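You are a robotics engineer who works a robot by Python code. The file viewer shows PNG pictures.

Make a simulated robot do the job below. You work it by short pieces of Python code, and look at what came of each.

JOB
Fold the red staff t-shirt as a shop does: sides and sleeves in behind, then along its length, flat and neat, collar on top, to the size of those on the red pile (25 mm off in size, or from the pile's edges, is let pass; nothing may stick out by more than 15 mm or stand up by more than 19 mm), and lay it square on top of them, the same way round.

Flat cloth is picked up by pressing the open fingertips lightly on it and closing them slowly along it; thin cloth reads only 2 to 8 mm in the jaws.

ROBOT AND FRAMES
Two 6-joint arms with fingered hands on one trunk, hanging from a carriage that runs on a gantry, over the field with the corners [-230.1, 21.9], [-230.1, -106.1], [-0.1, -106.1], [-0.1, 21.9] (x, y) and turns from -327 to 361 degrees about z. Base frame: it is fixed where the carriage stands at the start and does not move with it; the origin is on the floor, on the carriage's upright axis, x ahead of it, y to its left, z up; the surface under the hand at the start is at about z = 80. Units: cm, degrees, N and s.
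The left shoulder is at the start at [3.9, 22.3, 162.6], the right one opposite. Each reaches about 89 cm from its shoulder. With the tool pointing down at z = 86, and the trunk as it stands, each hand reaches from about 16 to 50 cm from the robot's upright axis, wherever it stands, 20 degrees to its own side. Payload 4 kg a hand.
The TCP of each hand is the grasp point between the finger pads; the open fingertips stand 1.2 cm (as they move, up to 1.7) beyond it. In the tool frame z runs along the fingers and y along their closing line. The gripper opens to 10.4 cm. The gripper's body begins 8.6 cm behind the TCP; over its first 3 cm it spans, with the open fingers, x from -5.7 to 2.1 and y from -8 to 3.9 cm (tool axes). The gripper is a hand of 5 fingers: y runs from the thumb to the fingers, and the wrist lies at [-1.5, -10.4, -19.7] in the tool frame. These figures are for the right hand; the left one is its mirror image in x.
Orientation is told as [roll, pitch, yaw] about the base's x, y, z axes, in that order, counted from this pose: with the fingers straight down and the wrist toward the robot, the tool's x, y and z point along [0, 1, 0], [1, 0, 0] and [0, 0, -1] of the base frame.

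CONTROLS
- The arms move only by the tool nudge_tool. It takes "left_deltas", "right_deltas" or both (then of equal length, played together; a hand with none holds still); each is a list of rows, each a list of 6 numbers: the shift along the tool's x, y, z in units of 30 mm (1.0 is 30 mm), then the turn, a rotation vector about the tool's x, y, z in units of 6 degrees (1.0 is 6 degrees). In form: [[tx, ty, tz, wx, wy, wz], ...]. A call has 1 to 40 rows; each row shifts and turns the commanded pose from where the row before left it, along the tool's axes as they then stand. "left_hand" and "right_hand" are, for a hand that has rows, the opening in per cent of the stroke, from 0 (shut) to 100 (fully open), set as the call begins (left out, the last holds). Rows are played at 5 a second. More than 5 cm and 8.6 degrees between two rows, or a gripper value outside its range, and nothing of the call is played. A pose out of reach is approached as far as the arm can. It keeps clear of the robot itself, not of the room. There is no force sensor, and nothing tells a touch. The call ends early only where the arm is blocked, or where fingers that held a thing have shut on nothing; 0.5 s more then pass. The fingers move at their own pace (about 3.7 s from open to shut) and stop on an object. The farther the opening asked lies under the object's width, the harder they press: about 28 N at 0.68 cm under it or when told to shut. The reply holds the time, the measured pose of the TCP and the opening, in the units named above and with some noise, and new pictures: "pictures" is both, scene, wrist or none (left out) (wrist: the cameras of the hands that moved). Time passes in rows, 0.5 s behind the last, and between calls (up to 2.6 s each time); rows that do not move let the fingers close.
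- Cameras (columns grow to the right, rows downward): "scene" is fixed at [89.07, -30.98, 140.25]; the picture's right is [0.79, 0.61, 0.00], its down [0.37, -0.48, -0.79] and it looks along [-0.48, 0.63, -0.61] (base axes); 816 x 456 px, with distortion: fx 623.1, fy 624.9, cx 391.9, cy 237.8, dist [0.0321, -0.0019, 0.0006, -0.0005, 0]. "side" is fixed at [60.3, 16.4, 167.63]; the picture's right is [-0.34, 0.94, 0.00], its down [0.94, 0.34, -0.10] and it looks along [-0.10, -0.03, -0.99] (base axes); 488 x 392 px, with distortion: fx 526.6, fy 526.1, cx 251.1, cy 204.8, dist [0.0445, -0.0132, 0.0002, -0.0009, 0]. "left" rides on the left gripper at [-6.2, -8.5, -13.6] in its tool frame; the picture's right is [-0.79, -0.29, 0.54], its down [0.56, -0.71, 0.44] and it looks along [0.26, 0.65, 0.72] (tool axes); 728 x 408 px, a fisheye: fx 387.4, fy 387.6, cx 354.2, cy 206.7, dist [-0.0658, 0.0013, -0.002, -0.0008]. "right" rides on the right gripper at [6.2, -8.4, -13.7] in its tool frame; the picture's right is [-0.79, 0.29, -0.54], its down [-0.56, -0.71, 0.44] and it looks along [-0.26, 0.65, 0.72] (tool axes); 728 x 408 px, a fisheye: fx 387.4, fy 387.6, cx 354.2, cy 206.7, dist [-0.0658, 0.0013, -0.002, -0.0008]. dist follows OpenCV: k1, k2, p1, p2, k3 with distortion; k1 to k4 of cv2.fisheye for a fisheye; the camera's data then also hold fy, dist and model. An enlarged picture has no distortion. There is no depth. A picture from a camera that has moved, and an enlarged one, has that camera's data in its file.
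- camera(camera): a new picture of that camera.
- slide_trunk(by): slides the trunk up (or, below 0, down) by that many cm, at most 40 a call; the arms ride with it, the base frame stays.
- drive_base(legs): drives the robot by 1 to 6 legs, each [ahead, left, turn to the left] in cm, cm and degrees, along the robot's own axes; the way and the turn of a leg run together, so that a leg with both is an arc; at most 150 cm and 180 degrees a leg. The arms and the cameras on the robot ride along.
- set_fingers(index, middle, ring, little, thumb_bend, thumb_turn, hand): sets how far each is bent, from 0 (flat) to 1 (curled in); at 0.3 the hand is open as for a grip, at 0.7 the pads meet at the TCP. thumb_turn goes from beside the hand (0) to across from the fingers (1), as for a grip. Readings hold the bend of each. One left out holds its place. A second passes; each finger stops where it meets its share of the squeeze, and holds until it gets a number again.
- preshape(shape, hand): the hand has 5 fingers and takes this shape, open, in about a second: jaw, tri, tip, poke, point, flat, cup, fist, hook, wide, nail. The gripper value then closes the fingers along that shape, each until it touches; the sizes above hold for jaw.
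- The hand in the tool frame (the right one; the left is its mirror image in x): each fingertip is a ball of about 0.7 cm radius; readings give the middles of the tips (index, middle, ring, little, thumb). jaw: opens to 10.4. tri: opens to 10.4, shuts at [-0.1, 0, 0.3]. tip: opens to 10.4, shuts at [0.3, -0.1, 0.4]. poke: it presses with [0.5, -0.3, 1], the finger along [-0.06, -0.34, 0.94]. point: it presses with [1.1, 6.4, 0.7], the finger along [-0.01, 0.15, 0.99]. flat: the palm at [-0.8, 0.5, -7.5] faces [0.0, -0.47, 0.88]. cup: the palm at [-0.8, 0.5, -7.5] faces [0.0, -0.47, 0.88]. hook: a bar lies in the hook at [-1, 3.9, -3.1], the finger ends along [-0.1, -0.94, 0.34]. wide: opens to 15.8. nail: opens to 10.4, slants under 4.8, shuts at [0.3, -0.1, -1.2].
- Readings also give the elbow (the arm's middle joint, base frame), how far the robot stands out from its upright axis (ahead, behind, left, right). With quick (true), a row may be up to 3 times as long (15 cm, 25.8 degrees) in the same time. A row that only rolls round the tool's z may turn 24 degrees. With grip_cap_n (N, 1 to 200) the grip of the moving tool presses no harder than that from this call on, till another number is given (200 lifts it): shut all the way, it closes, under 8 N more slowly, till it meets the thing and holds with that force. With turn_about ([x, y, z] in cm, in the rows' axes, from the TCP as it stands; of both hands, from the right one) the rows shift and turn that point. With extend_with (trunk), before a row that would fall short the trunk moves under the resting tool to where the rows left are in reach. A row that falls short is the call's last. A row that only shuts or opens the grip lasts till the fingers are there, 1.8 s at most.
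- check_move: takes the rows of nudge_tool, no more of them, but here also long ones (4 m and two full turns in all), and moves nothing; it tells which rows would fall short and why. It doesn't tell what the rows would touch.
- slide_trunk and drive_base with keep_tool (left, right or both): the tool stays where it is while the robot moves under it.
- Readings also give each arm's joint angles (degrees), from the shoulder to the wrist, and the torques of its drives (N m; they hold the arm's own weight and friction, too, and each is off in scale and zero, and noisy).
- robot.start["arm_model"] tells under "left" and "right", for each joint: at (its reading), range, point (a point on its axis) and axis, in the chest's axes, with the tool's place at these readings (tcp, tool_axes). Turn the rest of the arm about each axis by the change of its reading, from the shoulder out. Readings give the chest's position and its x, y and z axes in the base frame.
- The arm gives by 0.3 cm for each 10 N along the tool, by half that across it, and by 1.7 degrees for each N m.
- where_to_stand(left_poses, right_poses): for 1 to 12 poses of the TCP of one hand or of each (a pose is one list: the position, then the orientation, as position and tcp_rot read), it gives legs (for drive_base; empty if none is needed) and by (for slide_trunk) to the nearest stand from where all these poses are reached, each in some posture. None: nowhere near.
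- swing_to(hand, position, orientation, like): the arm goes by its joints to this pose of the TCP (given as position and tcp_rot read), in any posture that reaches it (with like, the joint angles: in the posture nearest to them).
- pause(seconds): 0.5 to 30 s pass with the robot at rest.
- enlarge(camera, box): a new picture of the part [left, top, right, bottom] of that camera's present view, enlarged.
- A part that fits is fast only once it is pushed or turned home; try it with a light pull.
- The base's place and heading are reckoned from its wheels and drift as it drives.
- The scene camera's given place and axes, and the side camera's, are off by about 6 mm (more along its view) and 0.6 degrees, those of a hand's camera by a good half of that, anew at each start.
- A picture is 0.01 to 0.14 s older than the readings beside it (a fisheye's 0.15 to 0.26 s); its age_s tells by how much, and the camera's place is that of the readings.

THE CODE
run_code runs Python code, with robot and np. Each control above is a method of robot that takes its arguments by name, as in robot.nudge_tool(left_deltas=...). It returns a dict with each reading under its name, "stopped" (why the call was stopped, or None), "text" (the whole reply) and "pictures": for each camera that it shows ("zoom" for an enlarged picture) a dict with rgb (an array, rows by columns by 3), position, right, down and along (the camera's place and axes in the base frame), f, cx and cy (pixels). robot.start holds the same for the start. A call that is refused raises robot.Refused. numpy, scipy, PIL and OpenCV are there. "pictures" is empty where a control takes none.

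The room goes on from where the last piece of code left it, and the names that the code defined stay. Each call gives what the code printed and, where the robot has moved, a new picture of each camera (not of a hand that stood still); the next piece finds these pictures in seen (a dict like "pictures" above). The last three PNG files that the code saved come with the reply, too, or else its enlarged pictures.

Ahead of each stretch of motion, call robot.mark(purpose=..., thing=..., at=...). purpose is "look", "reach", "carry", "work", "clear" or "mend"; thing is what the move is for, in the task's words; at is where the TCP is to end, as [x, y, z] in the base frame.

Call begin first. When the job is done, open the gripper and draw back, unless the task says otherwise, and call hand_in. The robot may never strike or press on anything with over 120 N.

Request:
begin()

```text
The code runs in /workdir/runs/start0.
time: 0.0
left_position: [49.94, 37.23, 104.06]
left_tcp_rot: [0.0, 0.0, 0.0]
left_grip_width: 10.37
left_shape: jaw
left_bend: [0.3, 0.3, 0.3, 0.3, 0.3, 0.98]
left_fingertips: [[-1.12, 5.69, 0.31], [1.02, 5.91, 0.39], [3.14, 5.88, 0.01], [5.49, 5.51, -1.77], [-0.06, -5.92, 0.2]]
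left_joint angles: [4.0, 13.9, 0.0, 80.9, 15.7, -48.2, -2.9]
left_joint torques: [10.28, 5.38, 0.31, 7.21, -0.91, 0.72, -0.07]
left_elbow: [9.3, 30.6, 129.5]
right_position: [61.41, -10.31, 98.09]
right_tcp_rot: [0.0, 0.0, 0.0]
right_grip_width: 10.37
right_shape: jaw
right_bend: [0.3, 0.3, 0.3, 0.3, 0.3, 0.98]
right_fingertips: [[1.11, 5.78, 0.33], [-0.98, 5.87, 0.4], [-3.15, 5.82, -0.03], [-5.53, 5.57, -1.79], [0.02, -5.88, 0.14]]
right_joint angles: [46.1, -4.0, 0.0, 3.9, 163.2, 13.7, -163.0]
right_joint torques: [16.56, 1.05, 1.83, 5.41, 0.6, -0.55, 0.23]
right_elbow: [30.7, -19.9, 141.0]
trunk travel left (down, up): [-79.9, 0.1]
robot x, y, heading: [-0.14, -0.17, -0.1]
stands out: [69.0, 9.0, 44.0, 28.0]
chest position: [-0.12, -0.0, 162.61]
chest axes: [[1.0, 0.0, 0.0], [0.0, 1.0, 0.0], [0.0, 0.0, 1.0]]
at 0 s; pictures: scene, right, left, side
```

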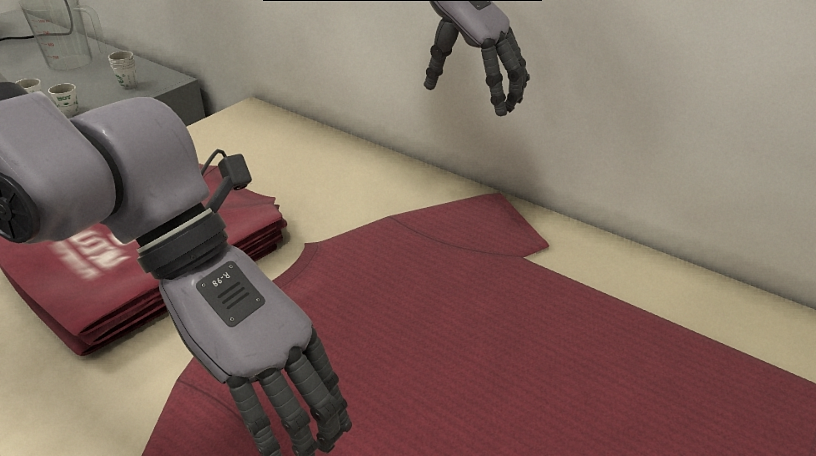

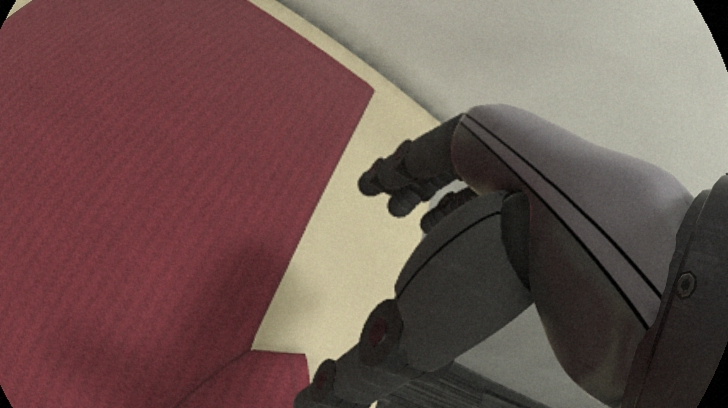

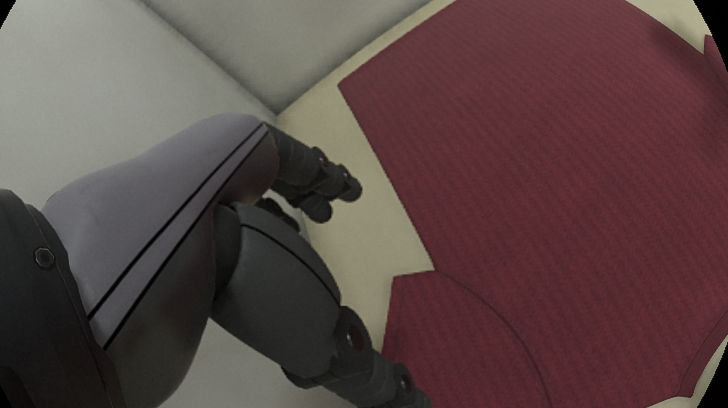

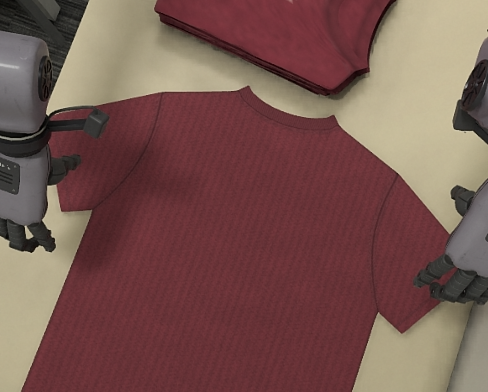

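```python
import json
s=robot.start
for k,v in s.items():
    if k=='pictures':
        for c,p in v.items():
            print(c,{kk:(vv if kk!='rgb' else vv.shape) for kk,vv in p.items()})
    else: print(k,v)
import os; print(os.getcwd(), os.listdir('.'))
```

```text
stopped None
text time: 0.0
left_position: [49.94, 37.23, 104.06]
left_tcp_rot: [0.0, 0.0, 0.0]
left_grip_width: 10.37
left_shape: jaw
left_bend: [0.3, 0.3, 0.3, 0.3, 0.3, 0.98]
left_fingertips: [[-1.12, 5.69, 0.31], [1.02, 5.91, 0.39], [3.14, 5.88, 0.01], [5.49, 5.51, -1.77], [-0.06, -5.92, 0.2]]
left_joint angles: [4.0, 13.9, 0.0, 80.9, 15.7, -48.2, -2.9]
left_joint torques: [10.28, 5.38, 0.31, 7.21, -0.91, 0.72, -0.07]
left_elbow: [9.3, 30.6, 129.5]
right_position: [61.41, -10.31, 98.09]
right_tcp_rot: [0.0, 0.0, 0.0]
right_grip_width: 10.37
right_shape: jaw
right_bend: [0.3, 0.3, 0.3, 0.3, 0.3, 0.98]
right_fingertips: [[1.11, 5.78, 0.33], [-0.98, 5.87, 0.4], [-3.15, 5.82, -0.03], [-5.53, 5.57, -1.79], [0.02, -5.88, 0.14]]
right_joint angles: [46.1, -4.0, 0.0, 3.9, 163.2, 13.7, -163.0]
right_joint torques: [16.56, 1.05, 1.83, 5.41, 0.6, -0.55, 0.23]
right_elbow: [30.7, -19.9, 141.0]
trunk travel left (down, up): [-79.9, 0.1]
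robot x, y, heading: [-0.14, -0.17, -0.1]
stands out: [69.0, 9.0, 44.0, 28.0]
chest position: [-0.12, -0.0, 162.61]
chest axes: [[1.0, 0.0, 0.0], [0.0, 1.0, 0.0], [0.0, 0.0, 1.0]]
time 0.0
left_position [49.94, 37.23, 104.06]
left_tcp_rot [0.0, 0.0, 0.0]
left_grip_width 10.37
left_shape jaw
left_bend [0.3, 0.3, 0.3, 0.3, 0.3, 0.98]
left_fingertips [[-1.12, 5.69, 0.31], [1.02, 5.91, 0.39], [3.14, 5.88, 0.01], [5.49, 5.51, -1.77], [-0.06, -5.92, 0.2]]
left_joint angles [4.0, 13.9, 0.0, 80.9, 15.7, -48.2, -2.9]
left_joint torques [10.28, 5.38, 0.31, 7.21, -0.91, 0.72, -0.07]
left_elbow [9.3, 30.6, 129.5]
right_position [61.41, -10.31, 98.09]
right_tcp_rot [0.0, 0.0, 0.0]
right_grip_width 10.37
right_shape jaw
right_bend [0.3, 0.3, 0.3, 0.3, 0.3, 0.98]
right_fingertips [[1.11, 5.78, 0.33], [-0.98, 5.87, 0.4], [-3.15, 5.82, -0.03], [-5.53, 5.57, -1.79], [0.02, -5.88, 0.14]]
right_joint angles [46.1, -4.0, 0.0, 3.9, 163.2, 13.7, -163.0]
right_joint torques [16.56, 1.05, 1.83, 5.41, 0.6, -0.55, 0.23]
right_elbow [30.7, -19.9, 141.0]
trunk travel left (down, up) [-79.9, 0.1]
robot x, y, heading [-0.14, -0.17, -0.1]
stands out [69.0, 9.0, 44.0, 28.0]
chest position [-0.12, -0.0, 162.61]
chest axes [[1.0, 0.0, 0.0], [0.0, 1.0, 0.0], [0.0, 0.0, 1.0]]
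scene {'position': array([ 89.07, -30.98, 140.25]), 'right': array([0.7934, 0.6087, 0.    ]), 'down': array([ 0.3698, -0.482 , -0.7943]), 'along': array([-0.4835,  0.6302, -0.6076]), 'f': 623.1, 'cx': 391.9, 'cy': 237.8, 'fy': 624.9, 'dist': array([ 0.0321, -0.0019,  0.0006, -0.0005,  0.    ]), 'model': 'radial', 'age_s': 0.118, 'rgb': (456, 816, 3)}
right {'position': array([ 52.94,  -4.21, 111.79]), 'right': array([ 0.2888, -0.7895,  0.5416]), 'down': array([-0.706 , -0.5577, -0.4365]), 'along': array([ 0.6466, -0.2564, -0.7185]), 'f': 387.4, 'cx': 354.2, 'cy': 206.7, 'fy': 387.6, 'dist': array([-0.0658,  0.0013, -0.002 , -0.0008]), 'model': 'fisheye', 'age_s': 0.192, 'rgb': (408, 728, 3)}
left {'position': array([ 41.38,  31.07, 117.62]), 'right': array([-0.2881, -0.7882, -0.5438]), 'down': array([-0.7059,  0.5586, -0.4356]), 'along': array([ 0.6471,  0.2584, -0.7173]), 'f': 387.4, 'cx': 354.2, 'cy': 206.7, 'fy': 387.6, 'dist': array([-0.0658,  0.0013, -0.002 , -0.0008]), 'model': 'fisheye', 'age_s': 0.173, 'rgb': (408, 728, 3)}
side {'position': array([ 60.3 ,  16.4 , 167.63]), 'right': array([-0.3383,  0.9411,  0.    ]), 'down': array([ 0.9362,  0.3365, -0.1017]), 'along': array([-0.0957, -0.0344, -0.9948]), 'f': 526.6, 'cx': 251.1, 'cy': 204.8, 'fy': 526.1, 'dist': array([ 0.0445, -0.0132,  0.0002, -0.0009,  0.    ]), 'model': 'radial', 'age_s': 0.133, 'rgb': (392, 488, 3)}
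arm_model {'left': {'at': [4.05, 13.93, 0.0, 80.85, 15.73, -48.17, -2.94], 'range': [[-66.0, 170.0], [-23.0, 147.0], [0.0, 0.0], [2.0, 144.0], [-164.0, 164.0], [-115.0, 115.0], [-172.0, 172.0]], 'point': [[4.0, 15.24, 0.0], [4.0, 22.3, 0.0], [4.71, 24.78, -9.99], [9.38, 30.58, -33.1], [18.94, 31.68, -36.86], [39.6, 38.73, -38.82], [42.91, 38.73, -43.22]], 'axis': [[0.0, -1.0, 0.0], [0.9975, 0.0, 0.0706], [0.0, 0.0, 0.0], [0.017, -0.9706, -0.2401], [-0.9957, -0.0383, 0.0842], [0.041, -0.9987, 0.0311], [-0.6023, 0.0002, 0.7983]], 'slides': [False, False, False, False, False, False, False], 'tcp': [50.06, 37.23, -58.54], 'tool_axes': [[-0.0001, 1.0, -0.0003], [1.0, 0.0001, 0.0006], [0.0006, -0.0003, -1.0]]}, 'right': {'at': [46.15, -3.95, 0.0, 3.93, 163.2, 13.67, -163.02], 'range': [[-66.0, 170.0], [-23.0, 147.0], [0.0, 0.0], [2.0, 144.0], [-164.0, 164.0], [-115.0, 115.0], [-172.0, 172.0]], 'point': [[4.0, -15.23, 0.0], [4.0, -22.3, 0.0], [11.43, -21.59, -7.13], [30.85, -19.93, -21.6], [36.47, -19.23, -30.25], [51.09, -11.81, -44.79], [54.4, -11.81, -49.19]], 'axis': [[0.0, -1.0, 0.0], [-0.6928, 0.0, -0.7211], [0.0, 0.0, 0.0], [0.0497, -0.9976, -0.0477], [0.7652, 0.0687, -0.6401], [-0.2331, 0.9564, -0.1759], [0.6017, -0.0003, -0.7987]], 'slides': [False, False, False, False, False, False, False], 'tcp': [61.53, -10.31, -64.52], 'tool_axes': [[0.0003, 1.0, -0.0002], [1.0, -0.0003, -0.0002], [-0.0002, -0.0002, -1.0]]}}
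/workdir/runs/start0 ['now.json', '.link', '.new', '.mark', '.shown', 'printed.txt', 'pics']
at 0 s; pictures: none, as the robot has not moved
```

```python
import cv2
from PIL import Image, ImageDraw
def proj(p,P):
    P=np.asarray(P,float); d=P-np.asarray(p['position'])
    x=d@np.asarray(p['right']); y=d@np.asarray(p['down']); z=d@np.asarray(p['along'])
    fy=p.get('fy',p['f']); m=p.get('model'); k=p.get('dist')
    if m=='fisheye':
        r=np.hypot(x,y)+1e-9; th=np.arctan2(r,z)
        td=th*(1+k[0]*th**2+k[1]*th**4+k[2]*th**6+k[3]*th**8)
        u=x/r*td; v=y/r*td; ok=th<1.25
    else:
        ok=z>1; z=np.where(ok,z,1); u=x/z; v=y/z
        if k is not None and m=='radial':
            r2=u*u+v*v; ok=ok&(r2<1.5)
            f=1+k[0]*r2+k[1]*r2**2+k[4]*r2**3
            u,v=u*f+2*k[2]*u*v+k[3]*(r2+2*u*u), v*f+k[2]*(r2+2*v*v)+2*k[3]*u*v
    return np.stack([u*p['f']+p['cx'],v*fy+p['cy']],-1),ok
def ray(p,uv):
    uv=np.asarray(uv,float).reshape(-1,1,2)
    K=np.array([[p['f'],0,p['cx']],[0,p.get('fy',p['f']),p['cy']],[0,0,1]])
    m=p.get('model')
    if m=='fisheye': n=cv2.fisheye.undistortPoints(uv,K,np.array(p['dist'],float))
    elif m=='radial': n=cv2.undistortPoints(uv,K,np.array(p['dist'],float))
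    else: n=cv2.undistortPoints(uv,K,None)
    n=n.reshape(-1,2)
    d=n[:,:1]*np.asarray(p['right'])+n[:,1:]*np.asarray(p['down'])+np.asarray(p['along'])
    return d/np.linalg.norm(d,axis=1,keepdims=True)
def unp(p,uv,z=80):
    d=ray(p,uv); o=np.asarray(p['position'])
    return o+d*((z-o[2])/d[:,2:3])
def tri(obs):
    A=np.zeros((3,3));b=np.zeros(3)
    for p,uv in obs:
        d=ray(p,uv)[0];M=np.eye(3)-np.outer(d,d);A+=M;b+=M@np.asarray(p['position'])
    X=np.linalg.solve(A,b)
    return X,[float(np.linalg.norm(np.cross(X-p['position'],ray(p,uv)[0]))) for p,uv in obs]
def ortho(p,box=(-20,130,-50,70),z=80,s=6,grid=10):
    # image: right = +x, up = +y
    x0,x1,y0,y1=box
    xs=x0+np.arange(int((x1-x0)*s))/s; ys=y1-np.arange(int((y1-y0)*s))/s
    X,Y=np.meshgrid(xs,ys); uv,ok=proj(p,np.stack([X,Y,np.full_like(X,z)],-1))
    uv[~ok]=-10
    im=cv2.remap(np.ascontiguousarray(p['rgb']),uv[...,0].astype('f4'),uv[...,1].astype('f4'),cv2.INTER_CUBIC)
    if grid:
        ov=im.copy()
        for x in range(int(np.ceil(x0/grid)*grid),int(x1),grid):
            c=int(round((x-x0)*s)); cv2.line(ov,(c,0),(c,im.shape[0]),(0,255,255),1)
        for y in range(int(np.ceil(y0/grid)*grid),int(y1),grid):
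            r=int(round((y1-y)*s)); cv2.line(ov,(0,r),(im.shape[1],r),(0,255,255),1)
        im=cv2.addWeighted(im,.75,ov,.25,0)
        for x in range(int(np.ceil(x0/grid)*grid),int(x1),grid):
            cv2.putText(im,str(x),(int((x-x0)*s)+2,12),0,.4,(0,255,255),1)
        for y in range(int(np.ceil(y0/grid)*grid),int(y1),grid):
            cv2.putText(im,str(y),(2,int((y1-y)*s)-2),0,.4,(0,255,255),1)
    return im
def save(im,n): Image.fromarray(im).save(n)
S0=robot.start['pictures']
save(ortho(S0['scene']),'a.png'); save(ortho(S0['side']),'b.png')
save(np.hstack([ortho(S0['left'],s=5),ortho(S0['right'],s=5)]),'c.png')
```

```text
at 0 s; pictures: a.png, b.png, c.png
```

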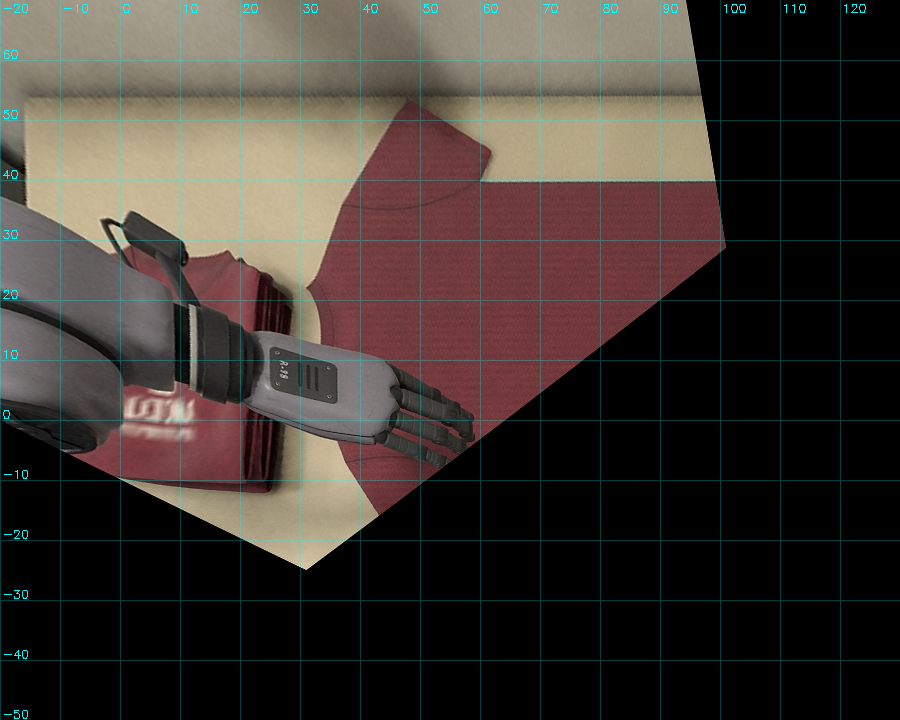

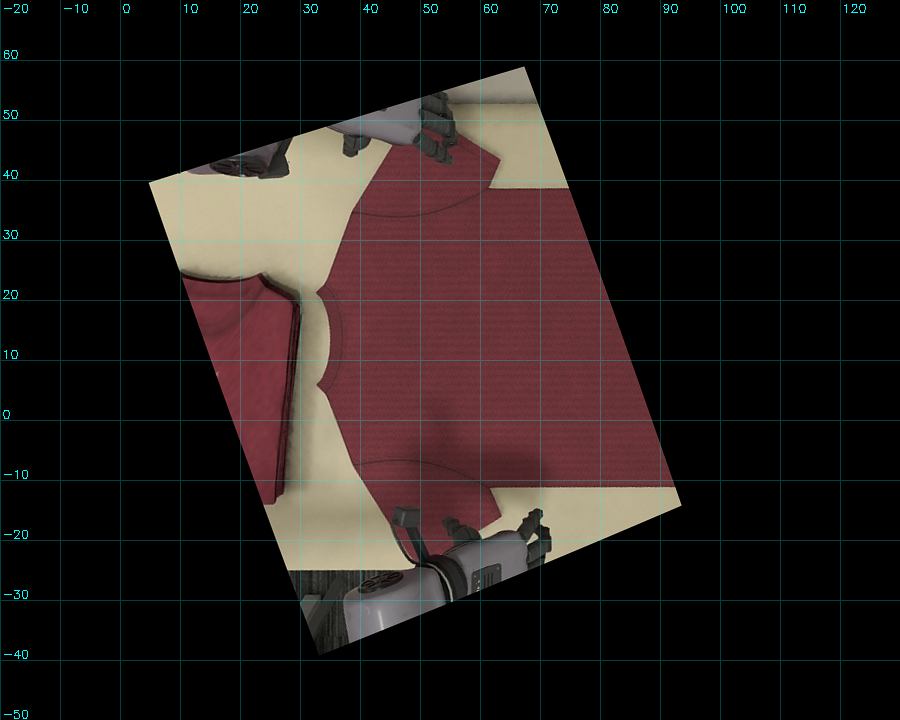

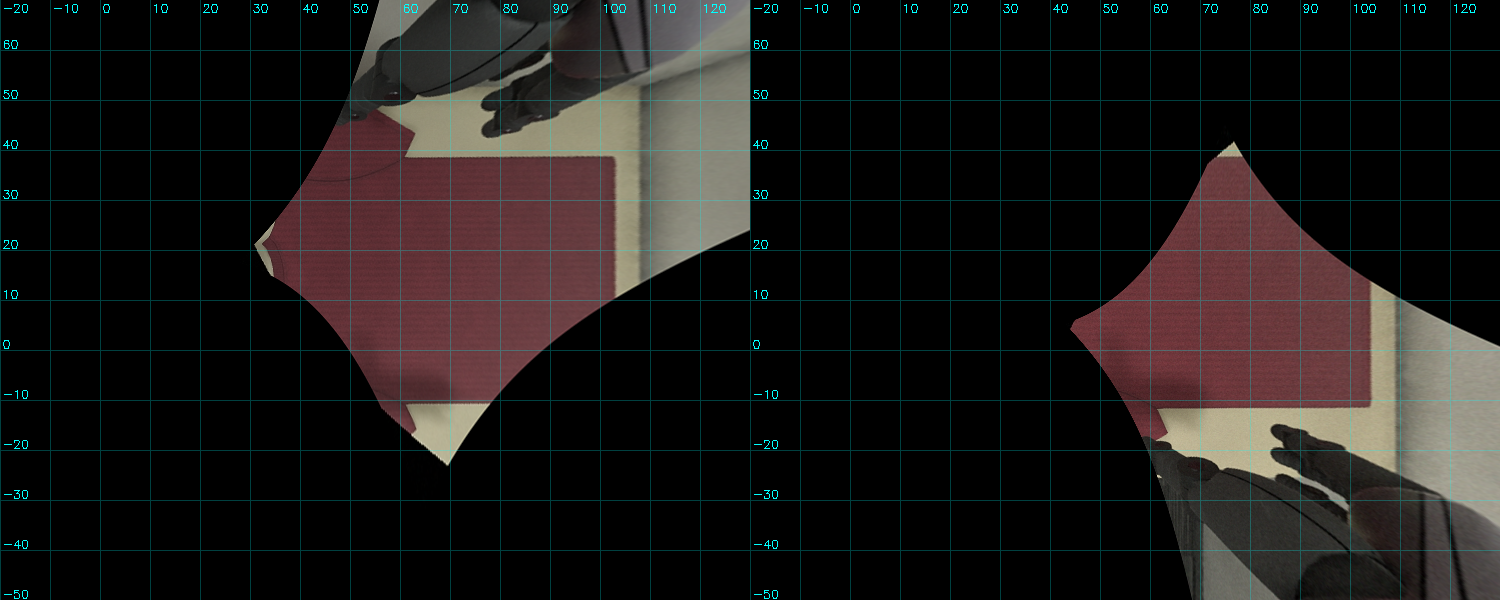

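```python
z1=robot.enlarge(camera='scene',box=[0,130,330,380])['pictures']['zoom']
z2=robot.enlarge(camera='side',box=[140,0,420,150])['pictures']['zoom']
z3=robot.enlarge(camera='scene',box=[280,160,580,300])['pictures']['zoom']
print({k:(v if k!='rgb' else v.shape) for k,v in z1.items()})
```

```text
{'position': array([ 89.07, -30.98, 140.25]), 'right': array([0.7934, 0.6087, 0.    ]), 'down': array([ 0.3698, -0.482 , -0.7943]), 'along': array([-0.4835,  0.6302, -0.6076]), 'f': 1133.5, 'cx': 773.4, 'cy': 195.2, 'age_s': 0.118, 'rgb': (453, 816, 3)}
at 0 s; pictures: 002_zoom.png, 003_zoom.png, 004_zoom.png
```

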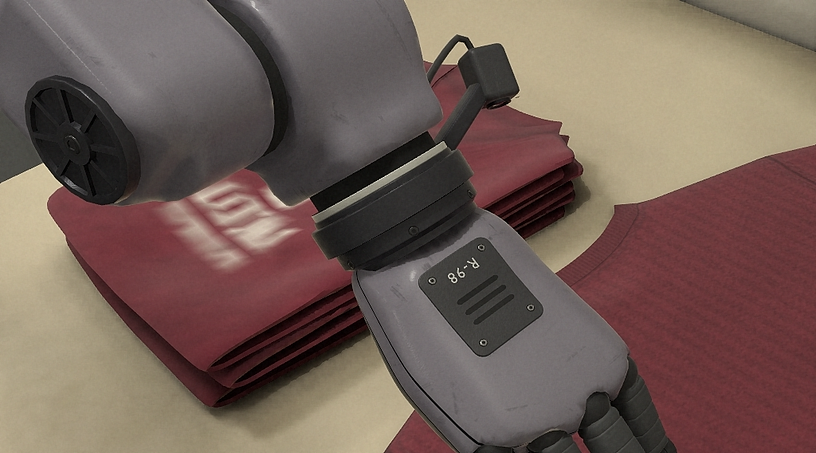

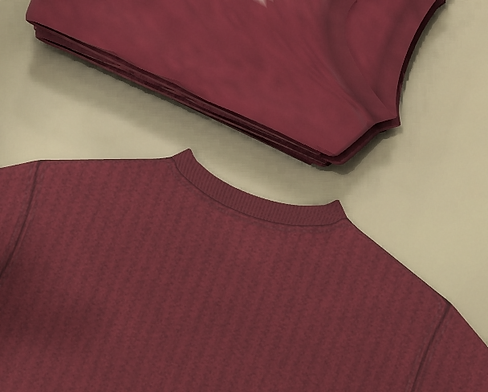

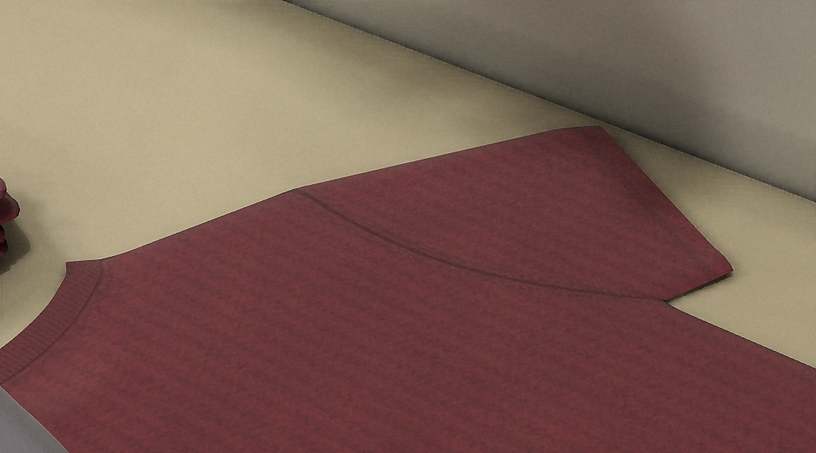

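```python
def tryit(f,**k):
    try:
        r=f(**k); print(r['text']); return r
    except robot.Refused as e: print('REFUSED',e)
for pose in ([101,37,80.5,0,0,0],[101,37,80.5,0,-30,0],[101,-9,80.5,0,-30,0],[101,14,80.5,0,-45,0],[90,37,80.5,0,-20,0],[80,37,80.5,0,0,0],[90,37,80.5,0,0,0]):
    print(pose); 
    tryit(robot.where_to_stand,left_poses=[pose])
    tryit(robot.where_to_stand,right_poses=[pose])
```

```text
[101, 37, 80.5, 0, 0, 0]
legs: None
by: None
legs: None
by: None
[101, 37, 80.5, 0, -30, 0]
legs: [[0.0, 21.62, 0.0], [0.0, 0.0, -60.0]]
by: -60.0
legs: None
by: None
[101, -9, 80.5, 0, -30, 0]
legs: [[0.0, -7.5, 0.0], [0.0, 0.0, -60.0]]
by: -60.0
legs: [[0.0, 0.0, 60.0]]
by: -60.0
[101, 14, 80.5, 0, -45, 0]
legs: [[0.0, 0.0, -60.0]]
by: -60.0
legs: [[0.0, 15.0, 0.0], [0.0, 0.0, 60.0]]
by: -60.0
[90, 37, 80.5, 0, -20, 0]
legs: [[0.0, 15.0, 0.0], [0.0, 0.0, -30.0]]
by: -60.0
legs: [[0.0, 21.62, 0.0], [0.0, 0.0, 60.0]]
by: -60.0
[80, 37, 80.5, 0, 0, 0]
legs: [[0.0, 15.0, 0.0], [0.0, 0.0, -30.0]]
by: -60.0
legs: [[0.0, 21.62, 0.0], [0.0, 0.0, 60.0]]
by: -60.0
[90, 37, 80.5, 0, 0, 0]
legs: [[0.0, 21.62, 0.0], [0.0, 0.0, -60.0]]
by: -40.0
legs: [[0.0, 21.62, 0.0], [0.0, 0.0, 60.0]]
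by: -60.0
at 0 s; pictures: scene, side
```

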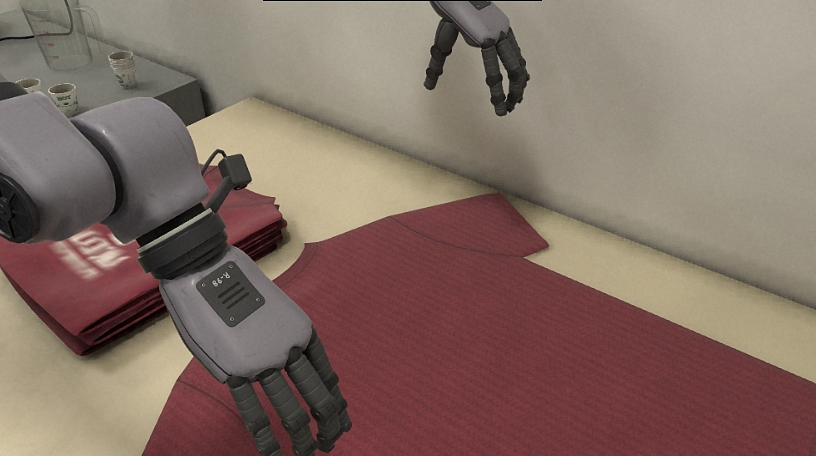

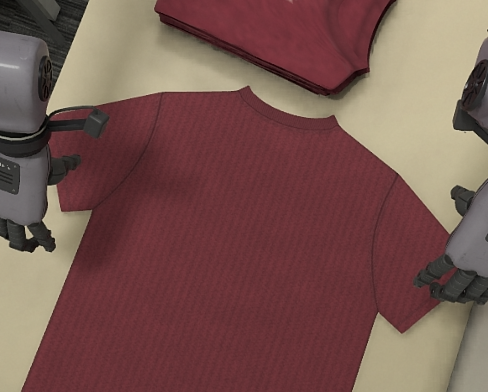

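```python
from scipy.spatial.transform import Rotation as Rot
from scipy.optimize import least_squares
AM=robot.start['arm_model']
R0=np.array([[0,1,0],[1,0,0],[0,0,-1.]]).T   # columns = tool axes
def rpy2R(r): return Rot.from_euler('xyz',r,degrees=True).as_matrix()@R0
def R2rpy(R): return Rot.from_matrix(R@R0.T).as_euler('xyz',degrees=True)
def rodr(a,t):
    K=np.array([[0,-a[2],a[1]],[a[2],0,-a[0]],[-a[1],a[0],0]])
    return np.eye(3)+np.sin(t)*K+(1-np.cos(t))*K@K
_M={h:dict(at=np.array(AM[h]['at']),pt=np.array(AM[h]['point']),ax=np.array([np.array(a)/(np.linalg.norm(a) or 1) for a in AM[h]['axis']]),tcp=np.array(AM[h]['tcp']),R=np.array(AM[h]['tool_axes']).T,rg=np.array(AM[h]['range'])) for h in AM}
JI=[0,1,3,4,5,6]
def fk(h,q,full=False):
    m=_M[h]; R=np.eye(3); t=np.zeros(3); pts=[]; axs=[]
    for i in range(7):
        pts.append(R@m['pt'][i]+t); axs.append(R@m['ax'][i])
        if i==2: continue
        Ri=rodr(m['ax'][i],np.radians(q[i]-m['at'][i])); ti=m['pt'][i]-Ri@m['pt'][i]
        t=R@ti+t; R=R@Ri
    p=R@m['tcp']+t; RR=R@m['R']
    return (p,RR,np.array(pts),np.array(axs)) if full else (p,RR)
def Rz(d): return rodr([0,0,1],np.radians(d))
def ik(h,p,R,st,q0,it=60):
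    # st=(x,y,heading,chest z)
    Rb=Rz(st[2]); pl=Rb.T@(np.asarray(p)-np.array([st[0],st[1],st[3]])); Rl=Rb.T@R
    q=np.array(q0,float); rg=_M[h]['rg']
    for k in range(it):
        pp,RR,pts,axs=fk(h,q,True)
        e=np.r_[pl-pp,20*Rot.from_matrix(Rl@RR.T).as_rotvec()]
        if np.linalg.norm(e)<0.02: break
        J=np.array([np.r_[np.cross(axs[i],pp-pts[i]),20*axs[i]] for i in JI]).T
        dq=np.linalg.solve(J.T@J+1.0*np.eye(6),J.T@e); dq*=min(1,0.4/(np.abs(dq).max()+1e-9))
        q[JI]+=np.degrees(dq); q=np.clip(q,rg[:,0],rg[:,1])
    return q,np.linalg.norm(e)
for h in ('left','right'):
    p,R,pts,axs=fk(h,[0,0,0,0,0,0,0],True)
    print(h,p.round(1),'\n',R.round(2),'\n',pts.round(1),'\n',axs.round(2))
for pose in ([30,-45,15,0,0,0],[30,0,15,0,0,0],[70,10,60,0,0,0]):
    print(pose); tryit(robot.where_to_stand,left_poses=[pose])
```

```text
left [  0.5  27.1 -87.3] 
 [[-0.   0.8 -0.6]
 [ 1.   0.  -0. ]
 [-0.  -0.6 -0.8]] 
 [[  4.   15.2   0. ]
 [  4.   22.3   0. ]
 [  4.   22.3 -10.3]
 [  7.   22.3 -34.4]
 [  4.   22.3 -44.3]
 [  4.   28.6 -65.3]
 [  4.   28.6 -70.8]] 
 [[ 0. -1.  0.]
 [ 1.  0. -0.]
 [ 0.  0.  0.]
 [ 0. -1.  0.]
 [-0.  0.  1.]
 [ 0. -1.  0.]
 [-0.  0.  1.]]
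right [  0.5 -27.  -87.3] 
 [[ 0.   0.8 -0.6]
 [ 1.  -0.   0. ]
 [-0.  -0.6 -0.8]] 
 [[  4.  -15.2   0. ]
 [  4.  -22.3   0. ]
 [  4.  -22.3 -10.3]
 [  7.  -22.3 -34.4]
 [  4.  -22.3 -44.3]
 [  4.  -28.5 -65.3]
 [  4.  -28.5 -70.8]] 
 [[ 0. -1.  0.]
 [-1.  0.  0.]
 [ 0.  0.  0.]
 [ 0. -1. -0.]
 [-0. -0. -1.]
 [-0. -1.  0.]
 [-0. -0. -1.]]
[30, -45, 15, 0, 0, 0]
legs: [[0.0, -52.5, 0.0], [0.0, 0.0, -15.0]]
by: -70.0
[30, 0, 15, 0, 0, 0]
legs: None
by: None
[70, 10, 60, 0, 0, 0]
legs: [[0.0, 0.0, -30.0]]
by: -60.0
at 0 s; pictures: scene, side
```

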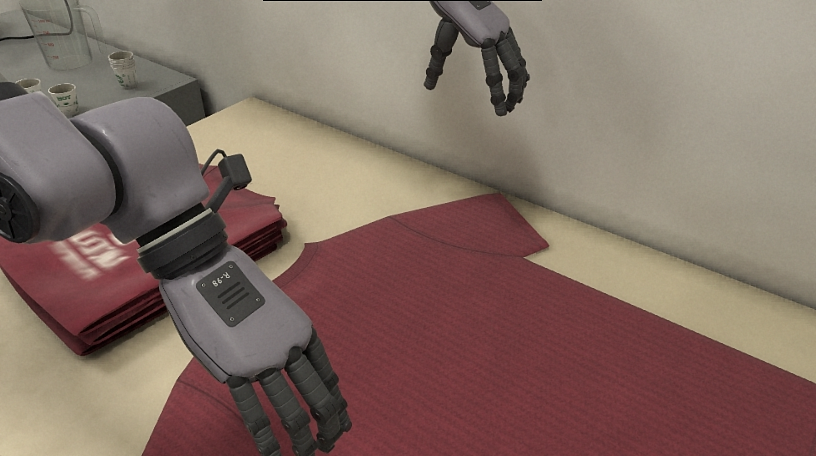

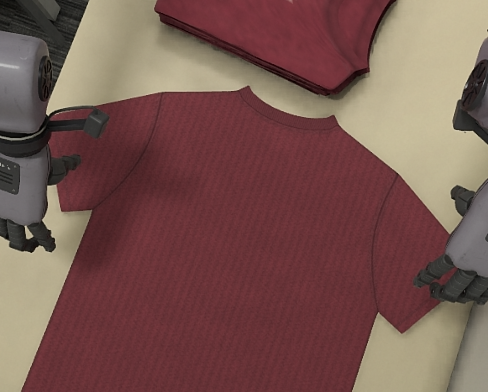

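```python
def zoom(c,box): return robot.enlarge(camera=c,box=box)['pictures']['zoom']
Z={}
Z['side_r']=zoom('side',[20,60,260,250])
Z['side_l']=zoom('side',[270,100,488,350])
Z['scene_pile']=zoom('scene',[0,200,200,370])
```

```text
at 0 s; pictures: 024_zoom.png, 025_zoom.png, 026_zoom.png
```

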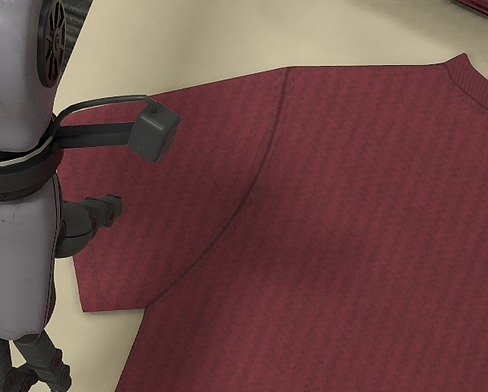

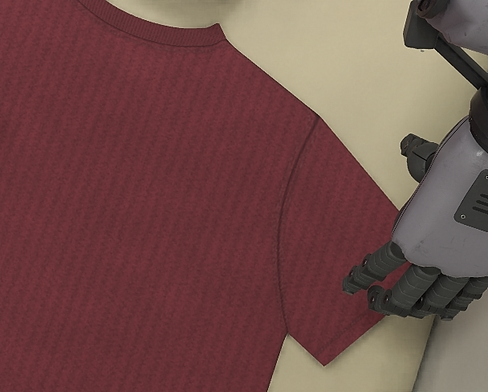

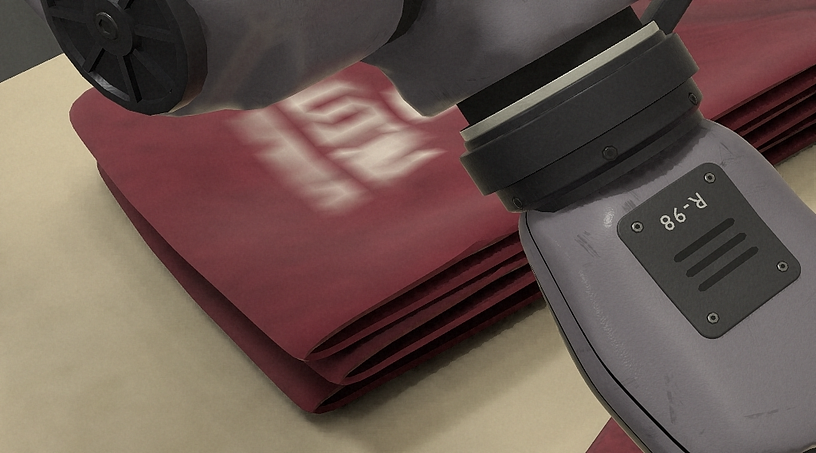

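```python
Z['left_a']=zoom('left',[260,0,560,300])
Z['right_a']=zoom('right',[160,40,460,400])
Z['scene_pile2']=zoom('scene',[180,150,340,280])
for k,v in Z.items(): print(k,v['rgb'].shape,v['f'],v['cx'],v['cy'],v['position'],v['along'])
```

```text
side_r (392, 488, 3) 1080.6 469.7 297.5 [ 60.3   16.4  167.63] [-0.0957 -0.0344 -0.9948]
side_l (392, 488, 3) 826.6 88.8 164.3 [ 60.3   16.4  167.63] [-0.0957 -0.0344 -0.9948]
scene_pile (453, 816, 3) 1671.2 1140.4 100.8 [ 89.07 -30.98 140.25] [-0.4835  0.6302 -0.6076]
left_a (728, 728, 3) 736.3 209.1 520.9 [ 41.38  31.07 117.62] [ 0.6471  0.2584 -0.7173]
right_a (728, 728, 3) 626.0 464.8 330.4 [ 52.94  -4.21 111.79] [ 0.6466 -0.2564 -0.7185]
scene_pile2 (453, 816, 3) 2176.9 867.1 305.7 [ 89.07 -30.98 140.25] [-0.4835  0.6302 -0.6076]
at 0 s; pictures: 027_zoom.png, 028_zoom.png, 029_zoom.png
```

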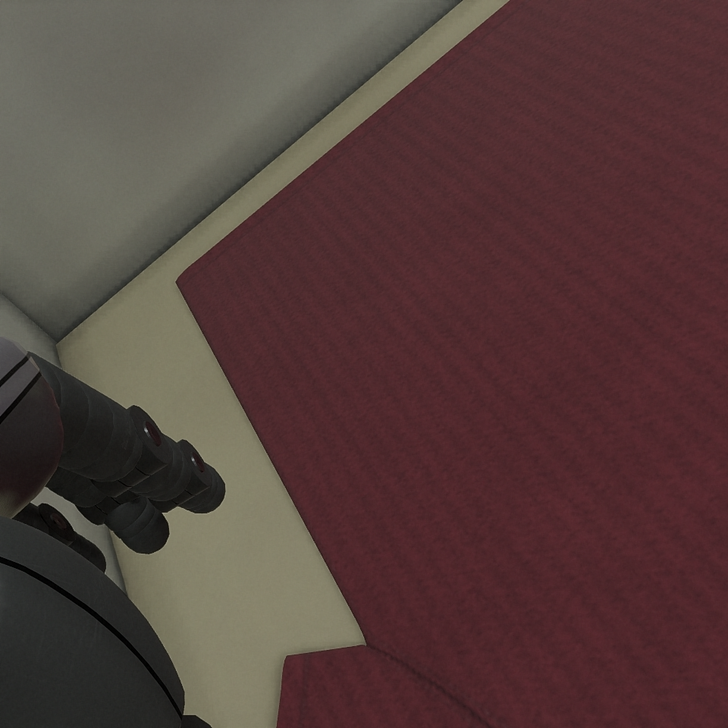

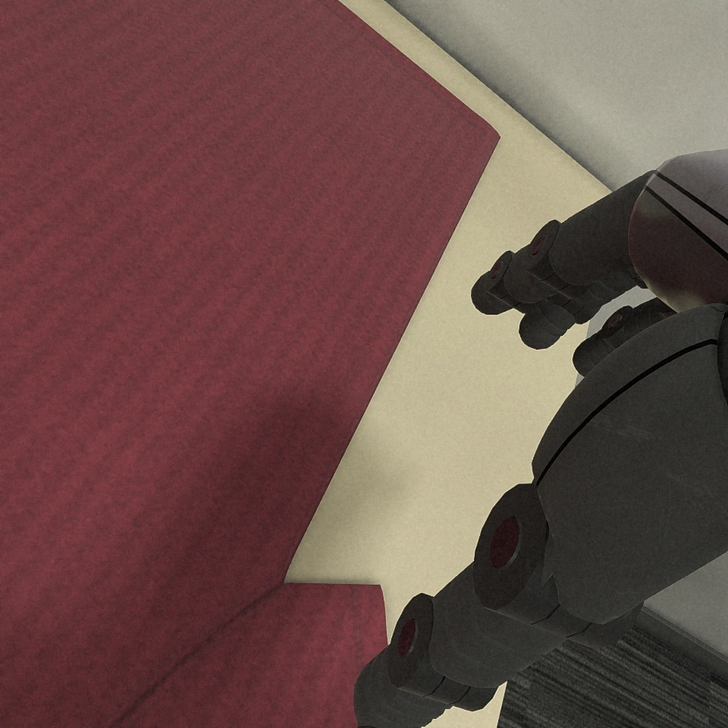

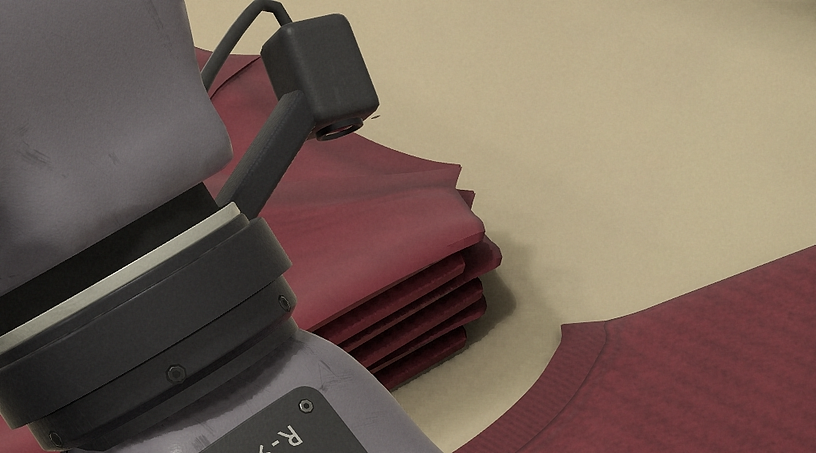

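```python
obs={ # name: list of (cam, picture, uv)
'armpitL':[('side',Z['side_l'],(287.5,334)),('scene',z3,(666,301)),('left',Z['left_a'],(366,644))],
'cuffL':[('side',Z['side_l'],(324,366)),('scene',z3,(733,270)),('left',Z['left_a'],(286,656))],
'armpitR':[('side',Z['side_r'],(145,308.5)),('right',Z['right_a'],(285,582)),('left',S0['left'],(704,53))],
'cuffR':[('side',Z['side_r'],(83,311)),('right',Z['right_a'],(381,586)),('left',S0['left'],(706,35))],
'seamL':[('side',Z['side_l'],(319,115)),('scene',z3,(297,189))],
'seamR':[('side',Z['side_r'],(288,67)),('scene',S0['scene'],(177,380))],
'collarL':[('side',Z['side_l'],(218,23)),('scene',Z['scene_pile2'],(562,324)),('left',S0['left'],(691,397))],
'collarR':[('side',Z['side_r'],(465,53))],
'hemL':[('left',Z['left_a'],(176,280))],
'hemR':[('right',Z['right_a'],(500,135))],
'tipL':[('scene',z3,(601,126))],
}
obs3={'p_collar':[('side',z2,(399,119)),('scene',Z['scene_pile2'],(460,165))],
'p_sh':[('side',z2,(329,156)),('scene',Z['scene_pile2'],(484,228))],
'p_br':[('side',z2,(27,21)),('scene',Z['scene_pile'],(305,358))]}
cams=['side','scene','left','right']
def corr(p,c):
    Rc=Rot.from_rotvec(c[3:]).as_matrix(); q=dict(p)
    q['position']=np.asarray(p['position'])+c[:3]
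    for k in('right','down','along'): q[k]=Rc@np.asarray(p[k])
    return q
names=list(obs); n3=list(obs3)
def res(v):
    C={c:v[6*i:6*i+6] for i,c in enumerate(cams)}; z=v[24]; r=[(z-80.2)/0.5]
    for c in cams:
        s=(0.5,0.5) if c in('side','scene') else (0.25,0.27)
        r+=list(C[c][:3]/s[0])+list(np.degrees(C[c][3:])/s[1])
    for j,n in enumerate(names):
        P=np.r_[v[25+2*j:27+2*j],z]
        for c,p,uv in obs[n]:
            r+=list((proj(corr(p,C[c]),P)[0]-uv)/(p['f']/500))
    o=25+2*len(names)
    for j,n in enumerate(n3):
        for c,p,uv in obs3[n]:
            r+=list((proj(corr(p,C[c]),v[o+3*j:o+3*j+3])[0]-uv)/(p['f']/300))
    return np.array(r)
v0=np.r_[np.zeros(24),80.2,np.concatenate([unp(obs[n][0][1],obs[n][0][2])[0,:2] for n in names]),np.concatenate([unp(obs3[n][0][1],obs3[n][0][2],85)[0] for n in n3])]
sol=least_squares(res,v0); v=sol.x
CC={c:v[6*i:6*i+6] for i,c in enumerate(cams)}
for c in cams: print(c,CC[c][:3].round(2),np.degrees(CC[c][3:]).round(2))
print('z',v[24],np.sqrt(np.linalg.inv(sol.jac.T@sol.jac)[24,24]))
for j,n in enumerate(names): print(n,v[25+2*j:27+2*j].round(1))
o=25+2*len(names)
for j,n in enumerate(n3): print(n,v[o+3*j:o+3*j+3].round(1))
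print(np.abs(sol.fun[25:]).round(1))
zt=v[o+8]
print('pile bl',unp(corr(Z['scene_pile'],CC['scene']),[(72,105),(85,90)],zt).round(1))
print('pile bottom br',unp(corr(Z['scene_pile'],CC['scene']),[(312,413),(100,180)],80.5).round(1))
print('collar far',unp(corr(Z['scene_pile2'],CC['scene']),[(196,47),(258,55)],zt).round(1))
```

```text
side [-0.17 -0.02  0.05] [-0.18  0.12  0.07]
scene [ 0.15 -0.2  -0.14] [-0.41 -0.21 -0.18]
left [ 0.06 -0.12  0.18] [-0.08 -0.06  0.05]
right [-0.06  0.18 -0.1 ] [0.14 0.06 0.  ]
z 79.97270083763722 0.3345237027294448
armpitL [61.1 38.6]
cuffL [63.  43.2]
armpitR [ 61.3 -11.6]
cuffR [ 63.3 -16.3]
seamL [38.2 34.5]
seamR [38.5 -7.7]
collarL [32.3 21.1]
collarR [32.3  5.7]
hemL [102.8  38.6]
hemR [103.5 -11.2]
tipL [49.6 51.7]
p_collar [24.  23.7 83.7]
p_sh [30.6 18.7 85.9]
p_br [ 27.3 -12.4  84.6]
[0.2 0.9 0.3 0.3 0.4 0.5 0.2 0.  0.6 0.5 0.2 0.2 0.3 0.3 0.1 0.2 0.  0.5
 0.4 0.  0.3 0.2 0.3 0.4 0.1 0.7 0.8 0.2 0.2 0.2 0.2 0.1 0.1 0.5 0.5 0.
 0.5 0.2 0.  0.  0.  0.  0.  0.  0.  0.  0.2 0.5 0.6 0.1 0.  0.1 0.1 0.
 0.  0.  0.  0. ]
pile bl [[ 0.2 -9.7 84.6]
 [-0.6 -8.6 84.6]]
pile bottom br [[ 26.2 -12.7  80.5]
 [  1.5 -10.4  80.5]]
collar far [[ 7.2 22.  84.6]
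 [10.2 23.4 84.6]]
at 0 s; pictures: none, as the robot has not moved
```

```python
a=zoom('scene',[450,185,580,265]); b=zoom('scene',[250,225,380,305]); c=zoom('left',[360,250,480,370])
```

```text
at 0 s; pictures: 030_zoom.png, 031_zoom.png, 032_zoom.png
```

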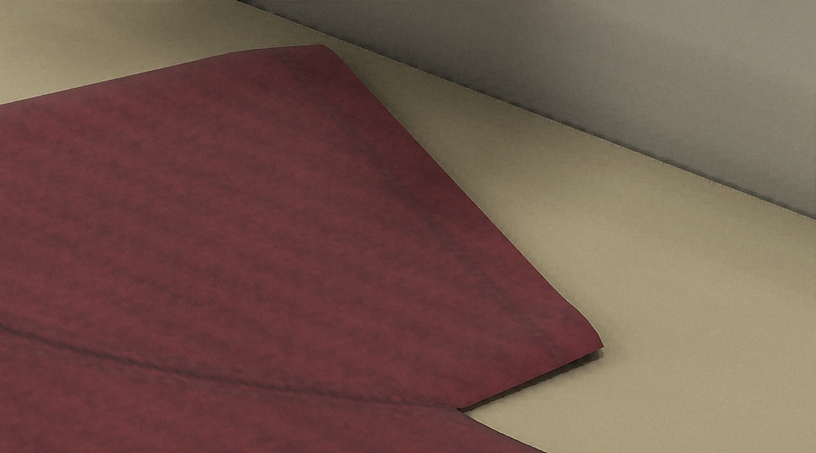

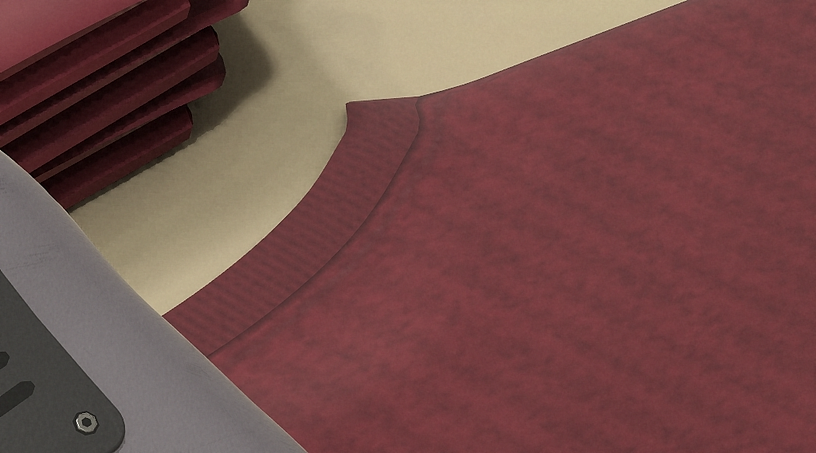

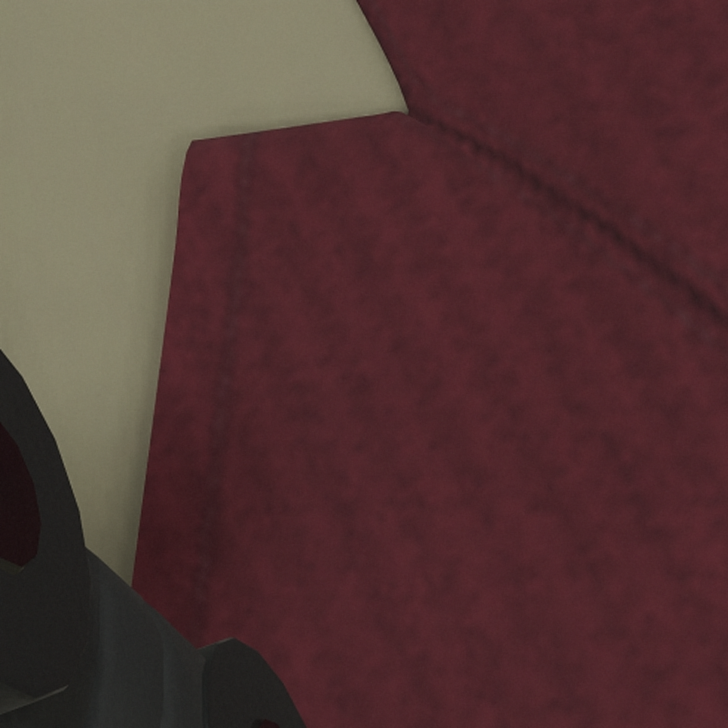

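```python
import time, shutil
print(shutil.which('gcc'), shutil.which('cc'), os.cpu_count())
G={}
for h in('left','right'):
    p,R,pts,axs=fk(h,[0]*7,True); G[h]=dict(p=p,R=R,S=pts[1].copy(),E=pts[3],W=pts[5],sg=1 if h=='left' else -1)
    G[h]['Wt']=R.T@(pts[5]-p); G[h]['a7']=R.T@np.array([0,0,1.]); G[h]['a6']=R.T@np.array([0,1.,0]); print(h,G[h]['Wt'],G[h]['a7'],G[h]['a6'])
def wrap(a): return (a+180)%360-180
_q7=np.radians(np.arange(-172,172.1,2.0))
def allik(h,p,R,st,polish=False):
    g=G[h]; sg=g['sg']; Rb=Rz(st[2]); pl=Rb.T@(np.asarray(p,float)-np.array([st[0],st[1],st[3]])); Rl=Rb.T@R
    W=pl+Rl@g['Wt']; a7=Rl@g['a7']; b=Rl@g['a6']; c=np.cross(a7,b)
    t=-sg*_q7; Y=np.cos(t)[:,None]*b+np.sin(t)[:,None]*c      # wrist pitch (+y at zero)
    P=W-sg*6.25*Y-g['S']; d=np.linalg.norm(P,axis=1)
    l1=np.hypot(3,34.4); l2=np.hypot(3,30.9); off=np.arctan2(3,34.4)+np.arctan2(3,30.9)
    ce=(d*d-l1*l1-l2*l2)/(2*l1*l2); out=[]
    with np.errstate(invalid='ignore'):
        q4=np.arccos(ce)+off
        u=3-3*np.cos(q4)+30.9*np.sin(q4); w=-34.4-3*np.sin(q4)-30.9*np.cos(q4)
        s2=np.arcsin(sg*P[:,1]/-w)
    for q2 in (s2,np.pi-s2):
        q1=np.arctan2(P[:,2],P[:,0])-np.arctan2(w*np.cos(q2),u)
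        def tf(x,y,z):
            x,z=x*np.cos(q4)-z*np.sin(q4),x*np.sin(q4)+z*np.cos(q4)
            y,z=y*np.cos(sg*q2)-z*np.sin(sg*q2),y*np.sin(sg*q2)+z*np.cos(sg*q2)
            x,z=x*np.cos(q1)-z*np.sin(q1),x*np.sin(q1)+z*np.cos(q1)
            return np.stack([x,y,z],-1)
        ez=tf(0,0,1.); f=(ez*Y).sum(1)
        idx=np.where(f[:-1]*f[1:]<0)[0]
        if len(idx)==0: continue
        ex=tf(1.,0,0); ey=tf(0,1.,0)
        for i in idx:
            a=f[i]/(f[i]-f[i+1]); L=lambda v:v[i]*(1-a)+v[i+1]*a
            y=L(Y); z=L(ez); q5=sg*np.arctan2(-y@L(ex),y@L(ey)); x=np.cross(y,z)
            q6=np.arctan2(-a7@x,a7@z)
            q=np.degrees([q1[i]+a*np.radians(wrap(np.degrees(q1[i+1]-q1[i]))),L(q2),0,L(q4),q5,q6,L(_q7)])
            q[0]=wrap(q[0]-50)+50; q[1]=wrap(q[1]-60)+60
            rg=_M[h]['rg']
            if np.all(q>=rg[:,0]-1e-6) and np.all(q<=rg[:,1]+1e-6): out.append(q)
    return out
def margin(h,q):
    rg=_M[h]['rg'].copy(); rg[3,0]=10.5
    return np.minimum(q-rg[:,0],rg[:,1]-q)[JI].min()
def pts_w(h,q,st):
    p,R,pts,axs=fk(h,q,True); return (Rz(st[2])@np.vstack([pts,p]).T).T+np.array([st[0],st[1],st[3]])
st0=(-0.12,0,0,162.61)
t=time.time()
for h,p in(('left',[49.94,37.23,104.06]),('right',[60.4,-10.31,99.09])):
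    for q in allik(h,p,R0,st0): print(h,q.round(1),(fk(h,q)[0]+[st0[0],0,st0[3]]).round(1),R2rpy(fk(h,q)[1]).round(1))
print(time.time()-t)
```

```text
None None 2
left [  1.49473413 -10.44807134 -19.72668582] [-9.70688611e-05 -6.01800675e-01 -7.98646562e-01] [ 1.00000004e+00  3.84697084e-05 -1.50725294e-04]
right [ -1.50274237 -10.44902185 -19.72344759] [-8.38470065e-05 -6.01910678e-01 -7.98563513e-01] [ 1.00000005e+00 -1.44662053e-04  4.01067538e-06]
left [  4.1  13.9   0.   80.7  15.7 -48.1  -3. ] [ 50.   37.2 104. ] [ 0. -0.  0.]
left [   4.9   27.8    0.    69.3 -142.4   40.3  165.3] [ 50.   37.2 104. ] [ 0. -0.  0.]
right [ 30.9 -14.3   0.   25.6 -37.5 -23.8  33.5] [ 60.4 -10.3  99.1] [ 0. -0.  0.]
0.02115321159362793
at 0 s; pictures: none, as the robot has not moved
```

```python
def ori(h,yaw,tilt=0,pitch=0):
    # tilt>0: index side of the hand leans down; pitch>0: fingertips point ahead (wrist lower, thumb side down)
    sg=G[h]['sg']
    return Rz(yaw)@R0@rodr([0,1,0],np.radians(sg*tilt))@rodr([1,0,0],np.radians(-pitch))
print(ori('left',0,30)[:,2],ori('left',0,0,30)[:,2],ori('right',0,30)[:,2])
def feas(h,p,R,st,m=3):
    return [q for q in allik(h,p,R,st) if margin(h,q)>=m]
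def maxx(h,y,R,st,z=81):
    for x in np.arange(104,70,-1.):
        g=G[h]; S=Rz(st[2])@g['S']+[st[0],st[1],st[3]]
        if np.linalg.norm(np.array([x,y,z])+R@g['Wt']-S)>65.9: continue
        if feas(h,[x,y,z],R,st): return x
    return 0
zs=110
for th in (-30,-40,-50,-60):
    for tl in (0,25):
        best=None
        for yc in np.arange(-15,22.1,2.5):
            st=(-0.1,yc,th,zs)
            ok=[yw for yw in range(-20,100,20) if feas('right',[51,-21,81],ori('right',yw,tl*-1),st) or feas('right',[51,-21,81],ori('right',yw,tl),st)]
            if ok: best=(yc,ok);break
        if best:
            print(th,tl,best,[(yw,t,maxx('left',-9,ori('left',yw,t),st)) for yw,t in((-20,0),(-45,20),(-60,35),(-90,35))])
        else: print(th,tl,None)
```

```text
[ 0.         0.5       -0.8660254] [ 0.5        0.        -0.8660254] [ 0.        -0.5       -0.8660254]
-30 0 (np.float64(-2.5), [80]) [(-20, 0, np.float64(86.0)), (-45, 20, np.float64(87.0)), (-60, 35, np.float64(90.0)), (-90, 35, np.float64(88.0))]
-30 25 (np.float64(-5.0), [20, 40, 60]) [(-20, 0, np.float64(86.0)), (-45, 20, np.float64(88.0)), (-60, 35, np.float64(90.0)), (-90, 35, np.float64(88.0))]
-40 0 (np.float64(7.5), [60]) [(-20, 0, np.float64(86.0)), (-45, 20, np.float64(87.0)), (-60, 35, np.float64(89.0)), (-90, 35, np.float64(88.0))]
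-40 25 (np.float64(2.5), [40]) [(-20, 0, np.float64(88.0)), (-45, 20, np.float64(89.0)), (-60, 35, np.float64(92.0)), (-90, 35, np.float64(90.0))]
-50 0 (np.float64(20.0), [20]) [(-20, 0, np.float64(83.0)), (-45, 20, np.float64(84.0)), (-60, 35, np.float64(86.0)), (-90, 35, np.float64(87.0))]
-50 25 (np.float64(15.0), [0, 80]) [(-20, 0, np.float64(86.0)), (-45, 20, np.float64(87.0)), (-60, 35, np.float64(90.0)), (-90, 35, np.float64(89.0))]
-60 0 None
-60 25 None
at 0 s; pictures: none, as the robot has not moved
```

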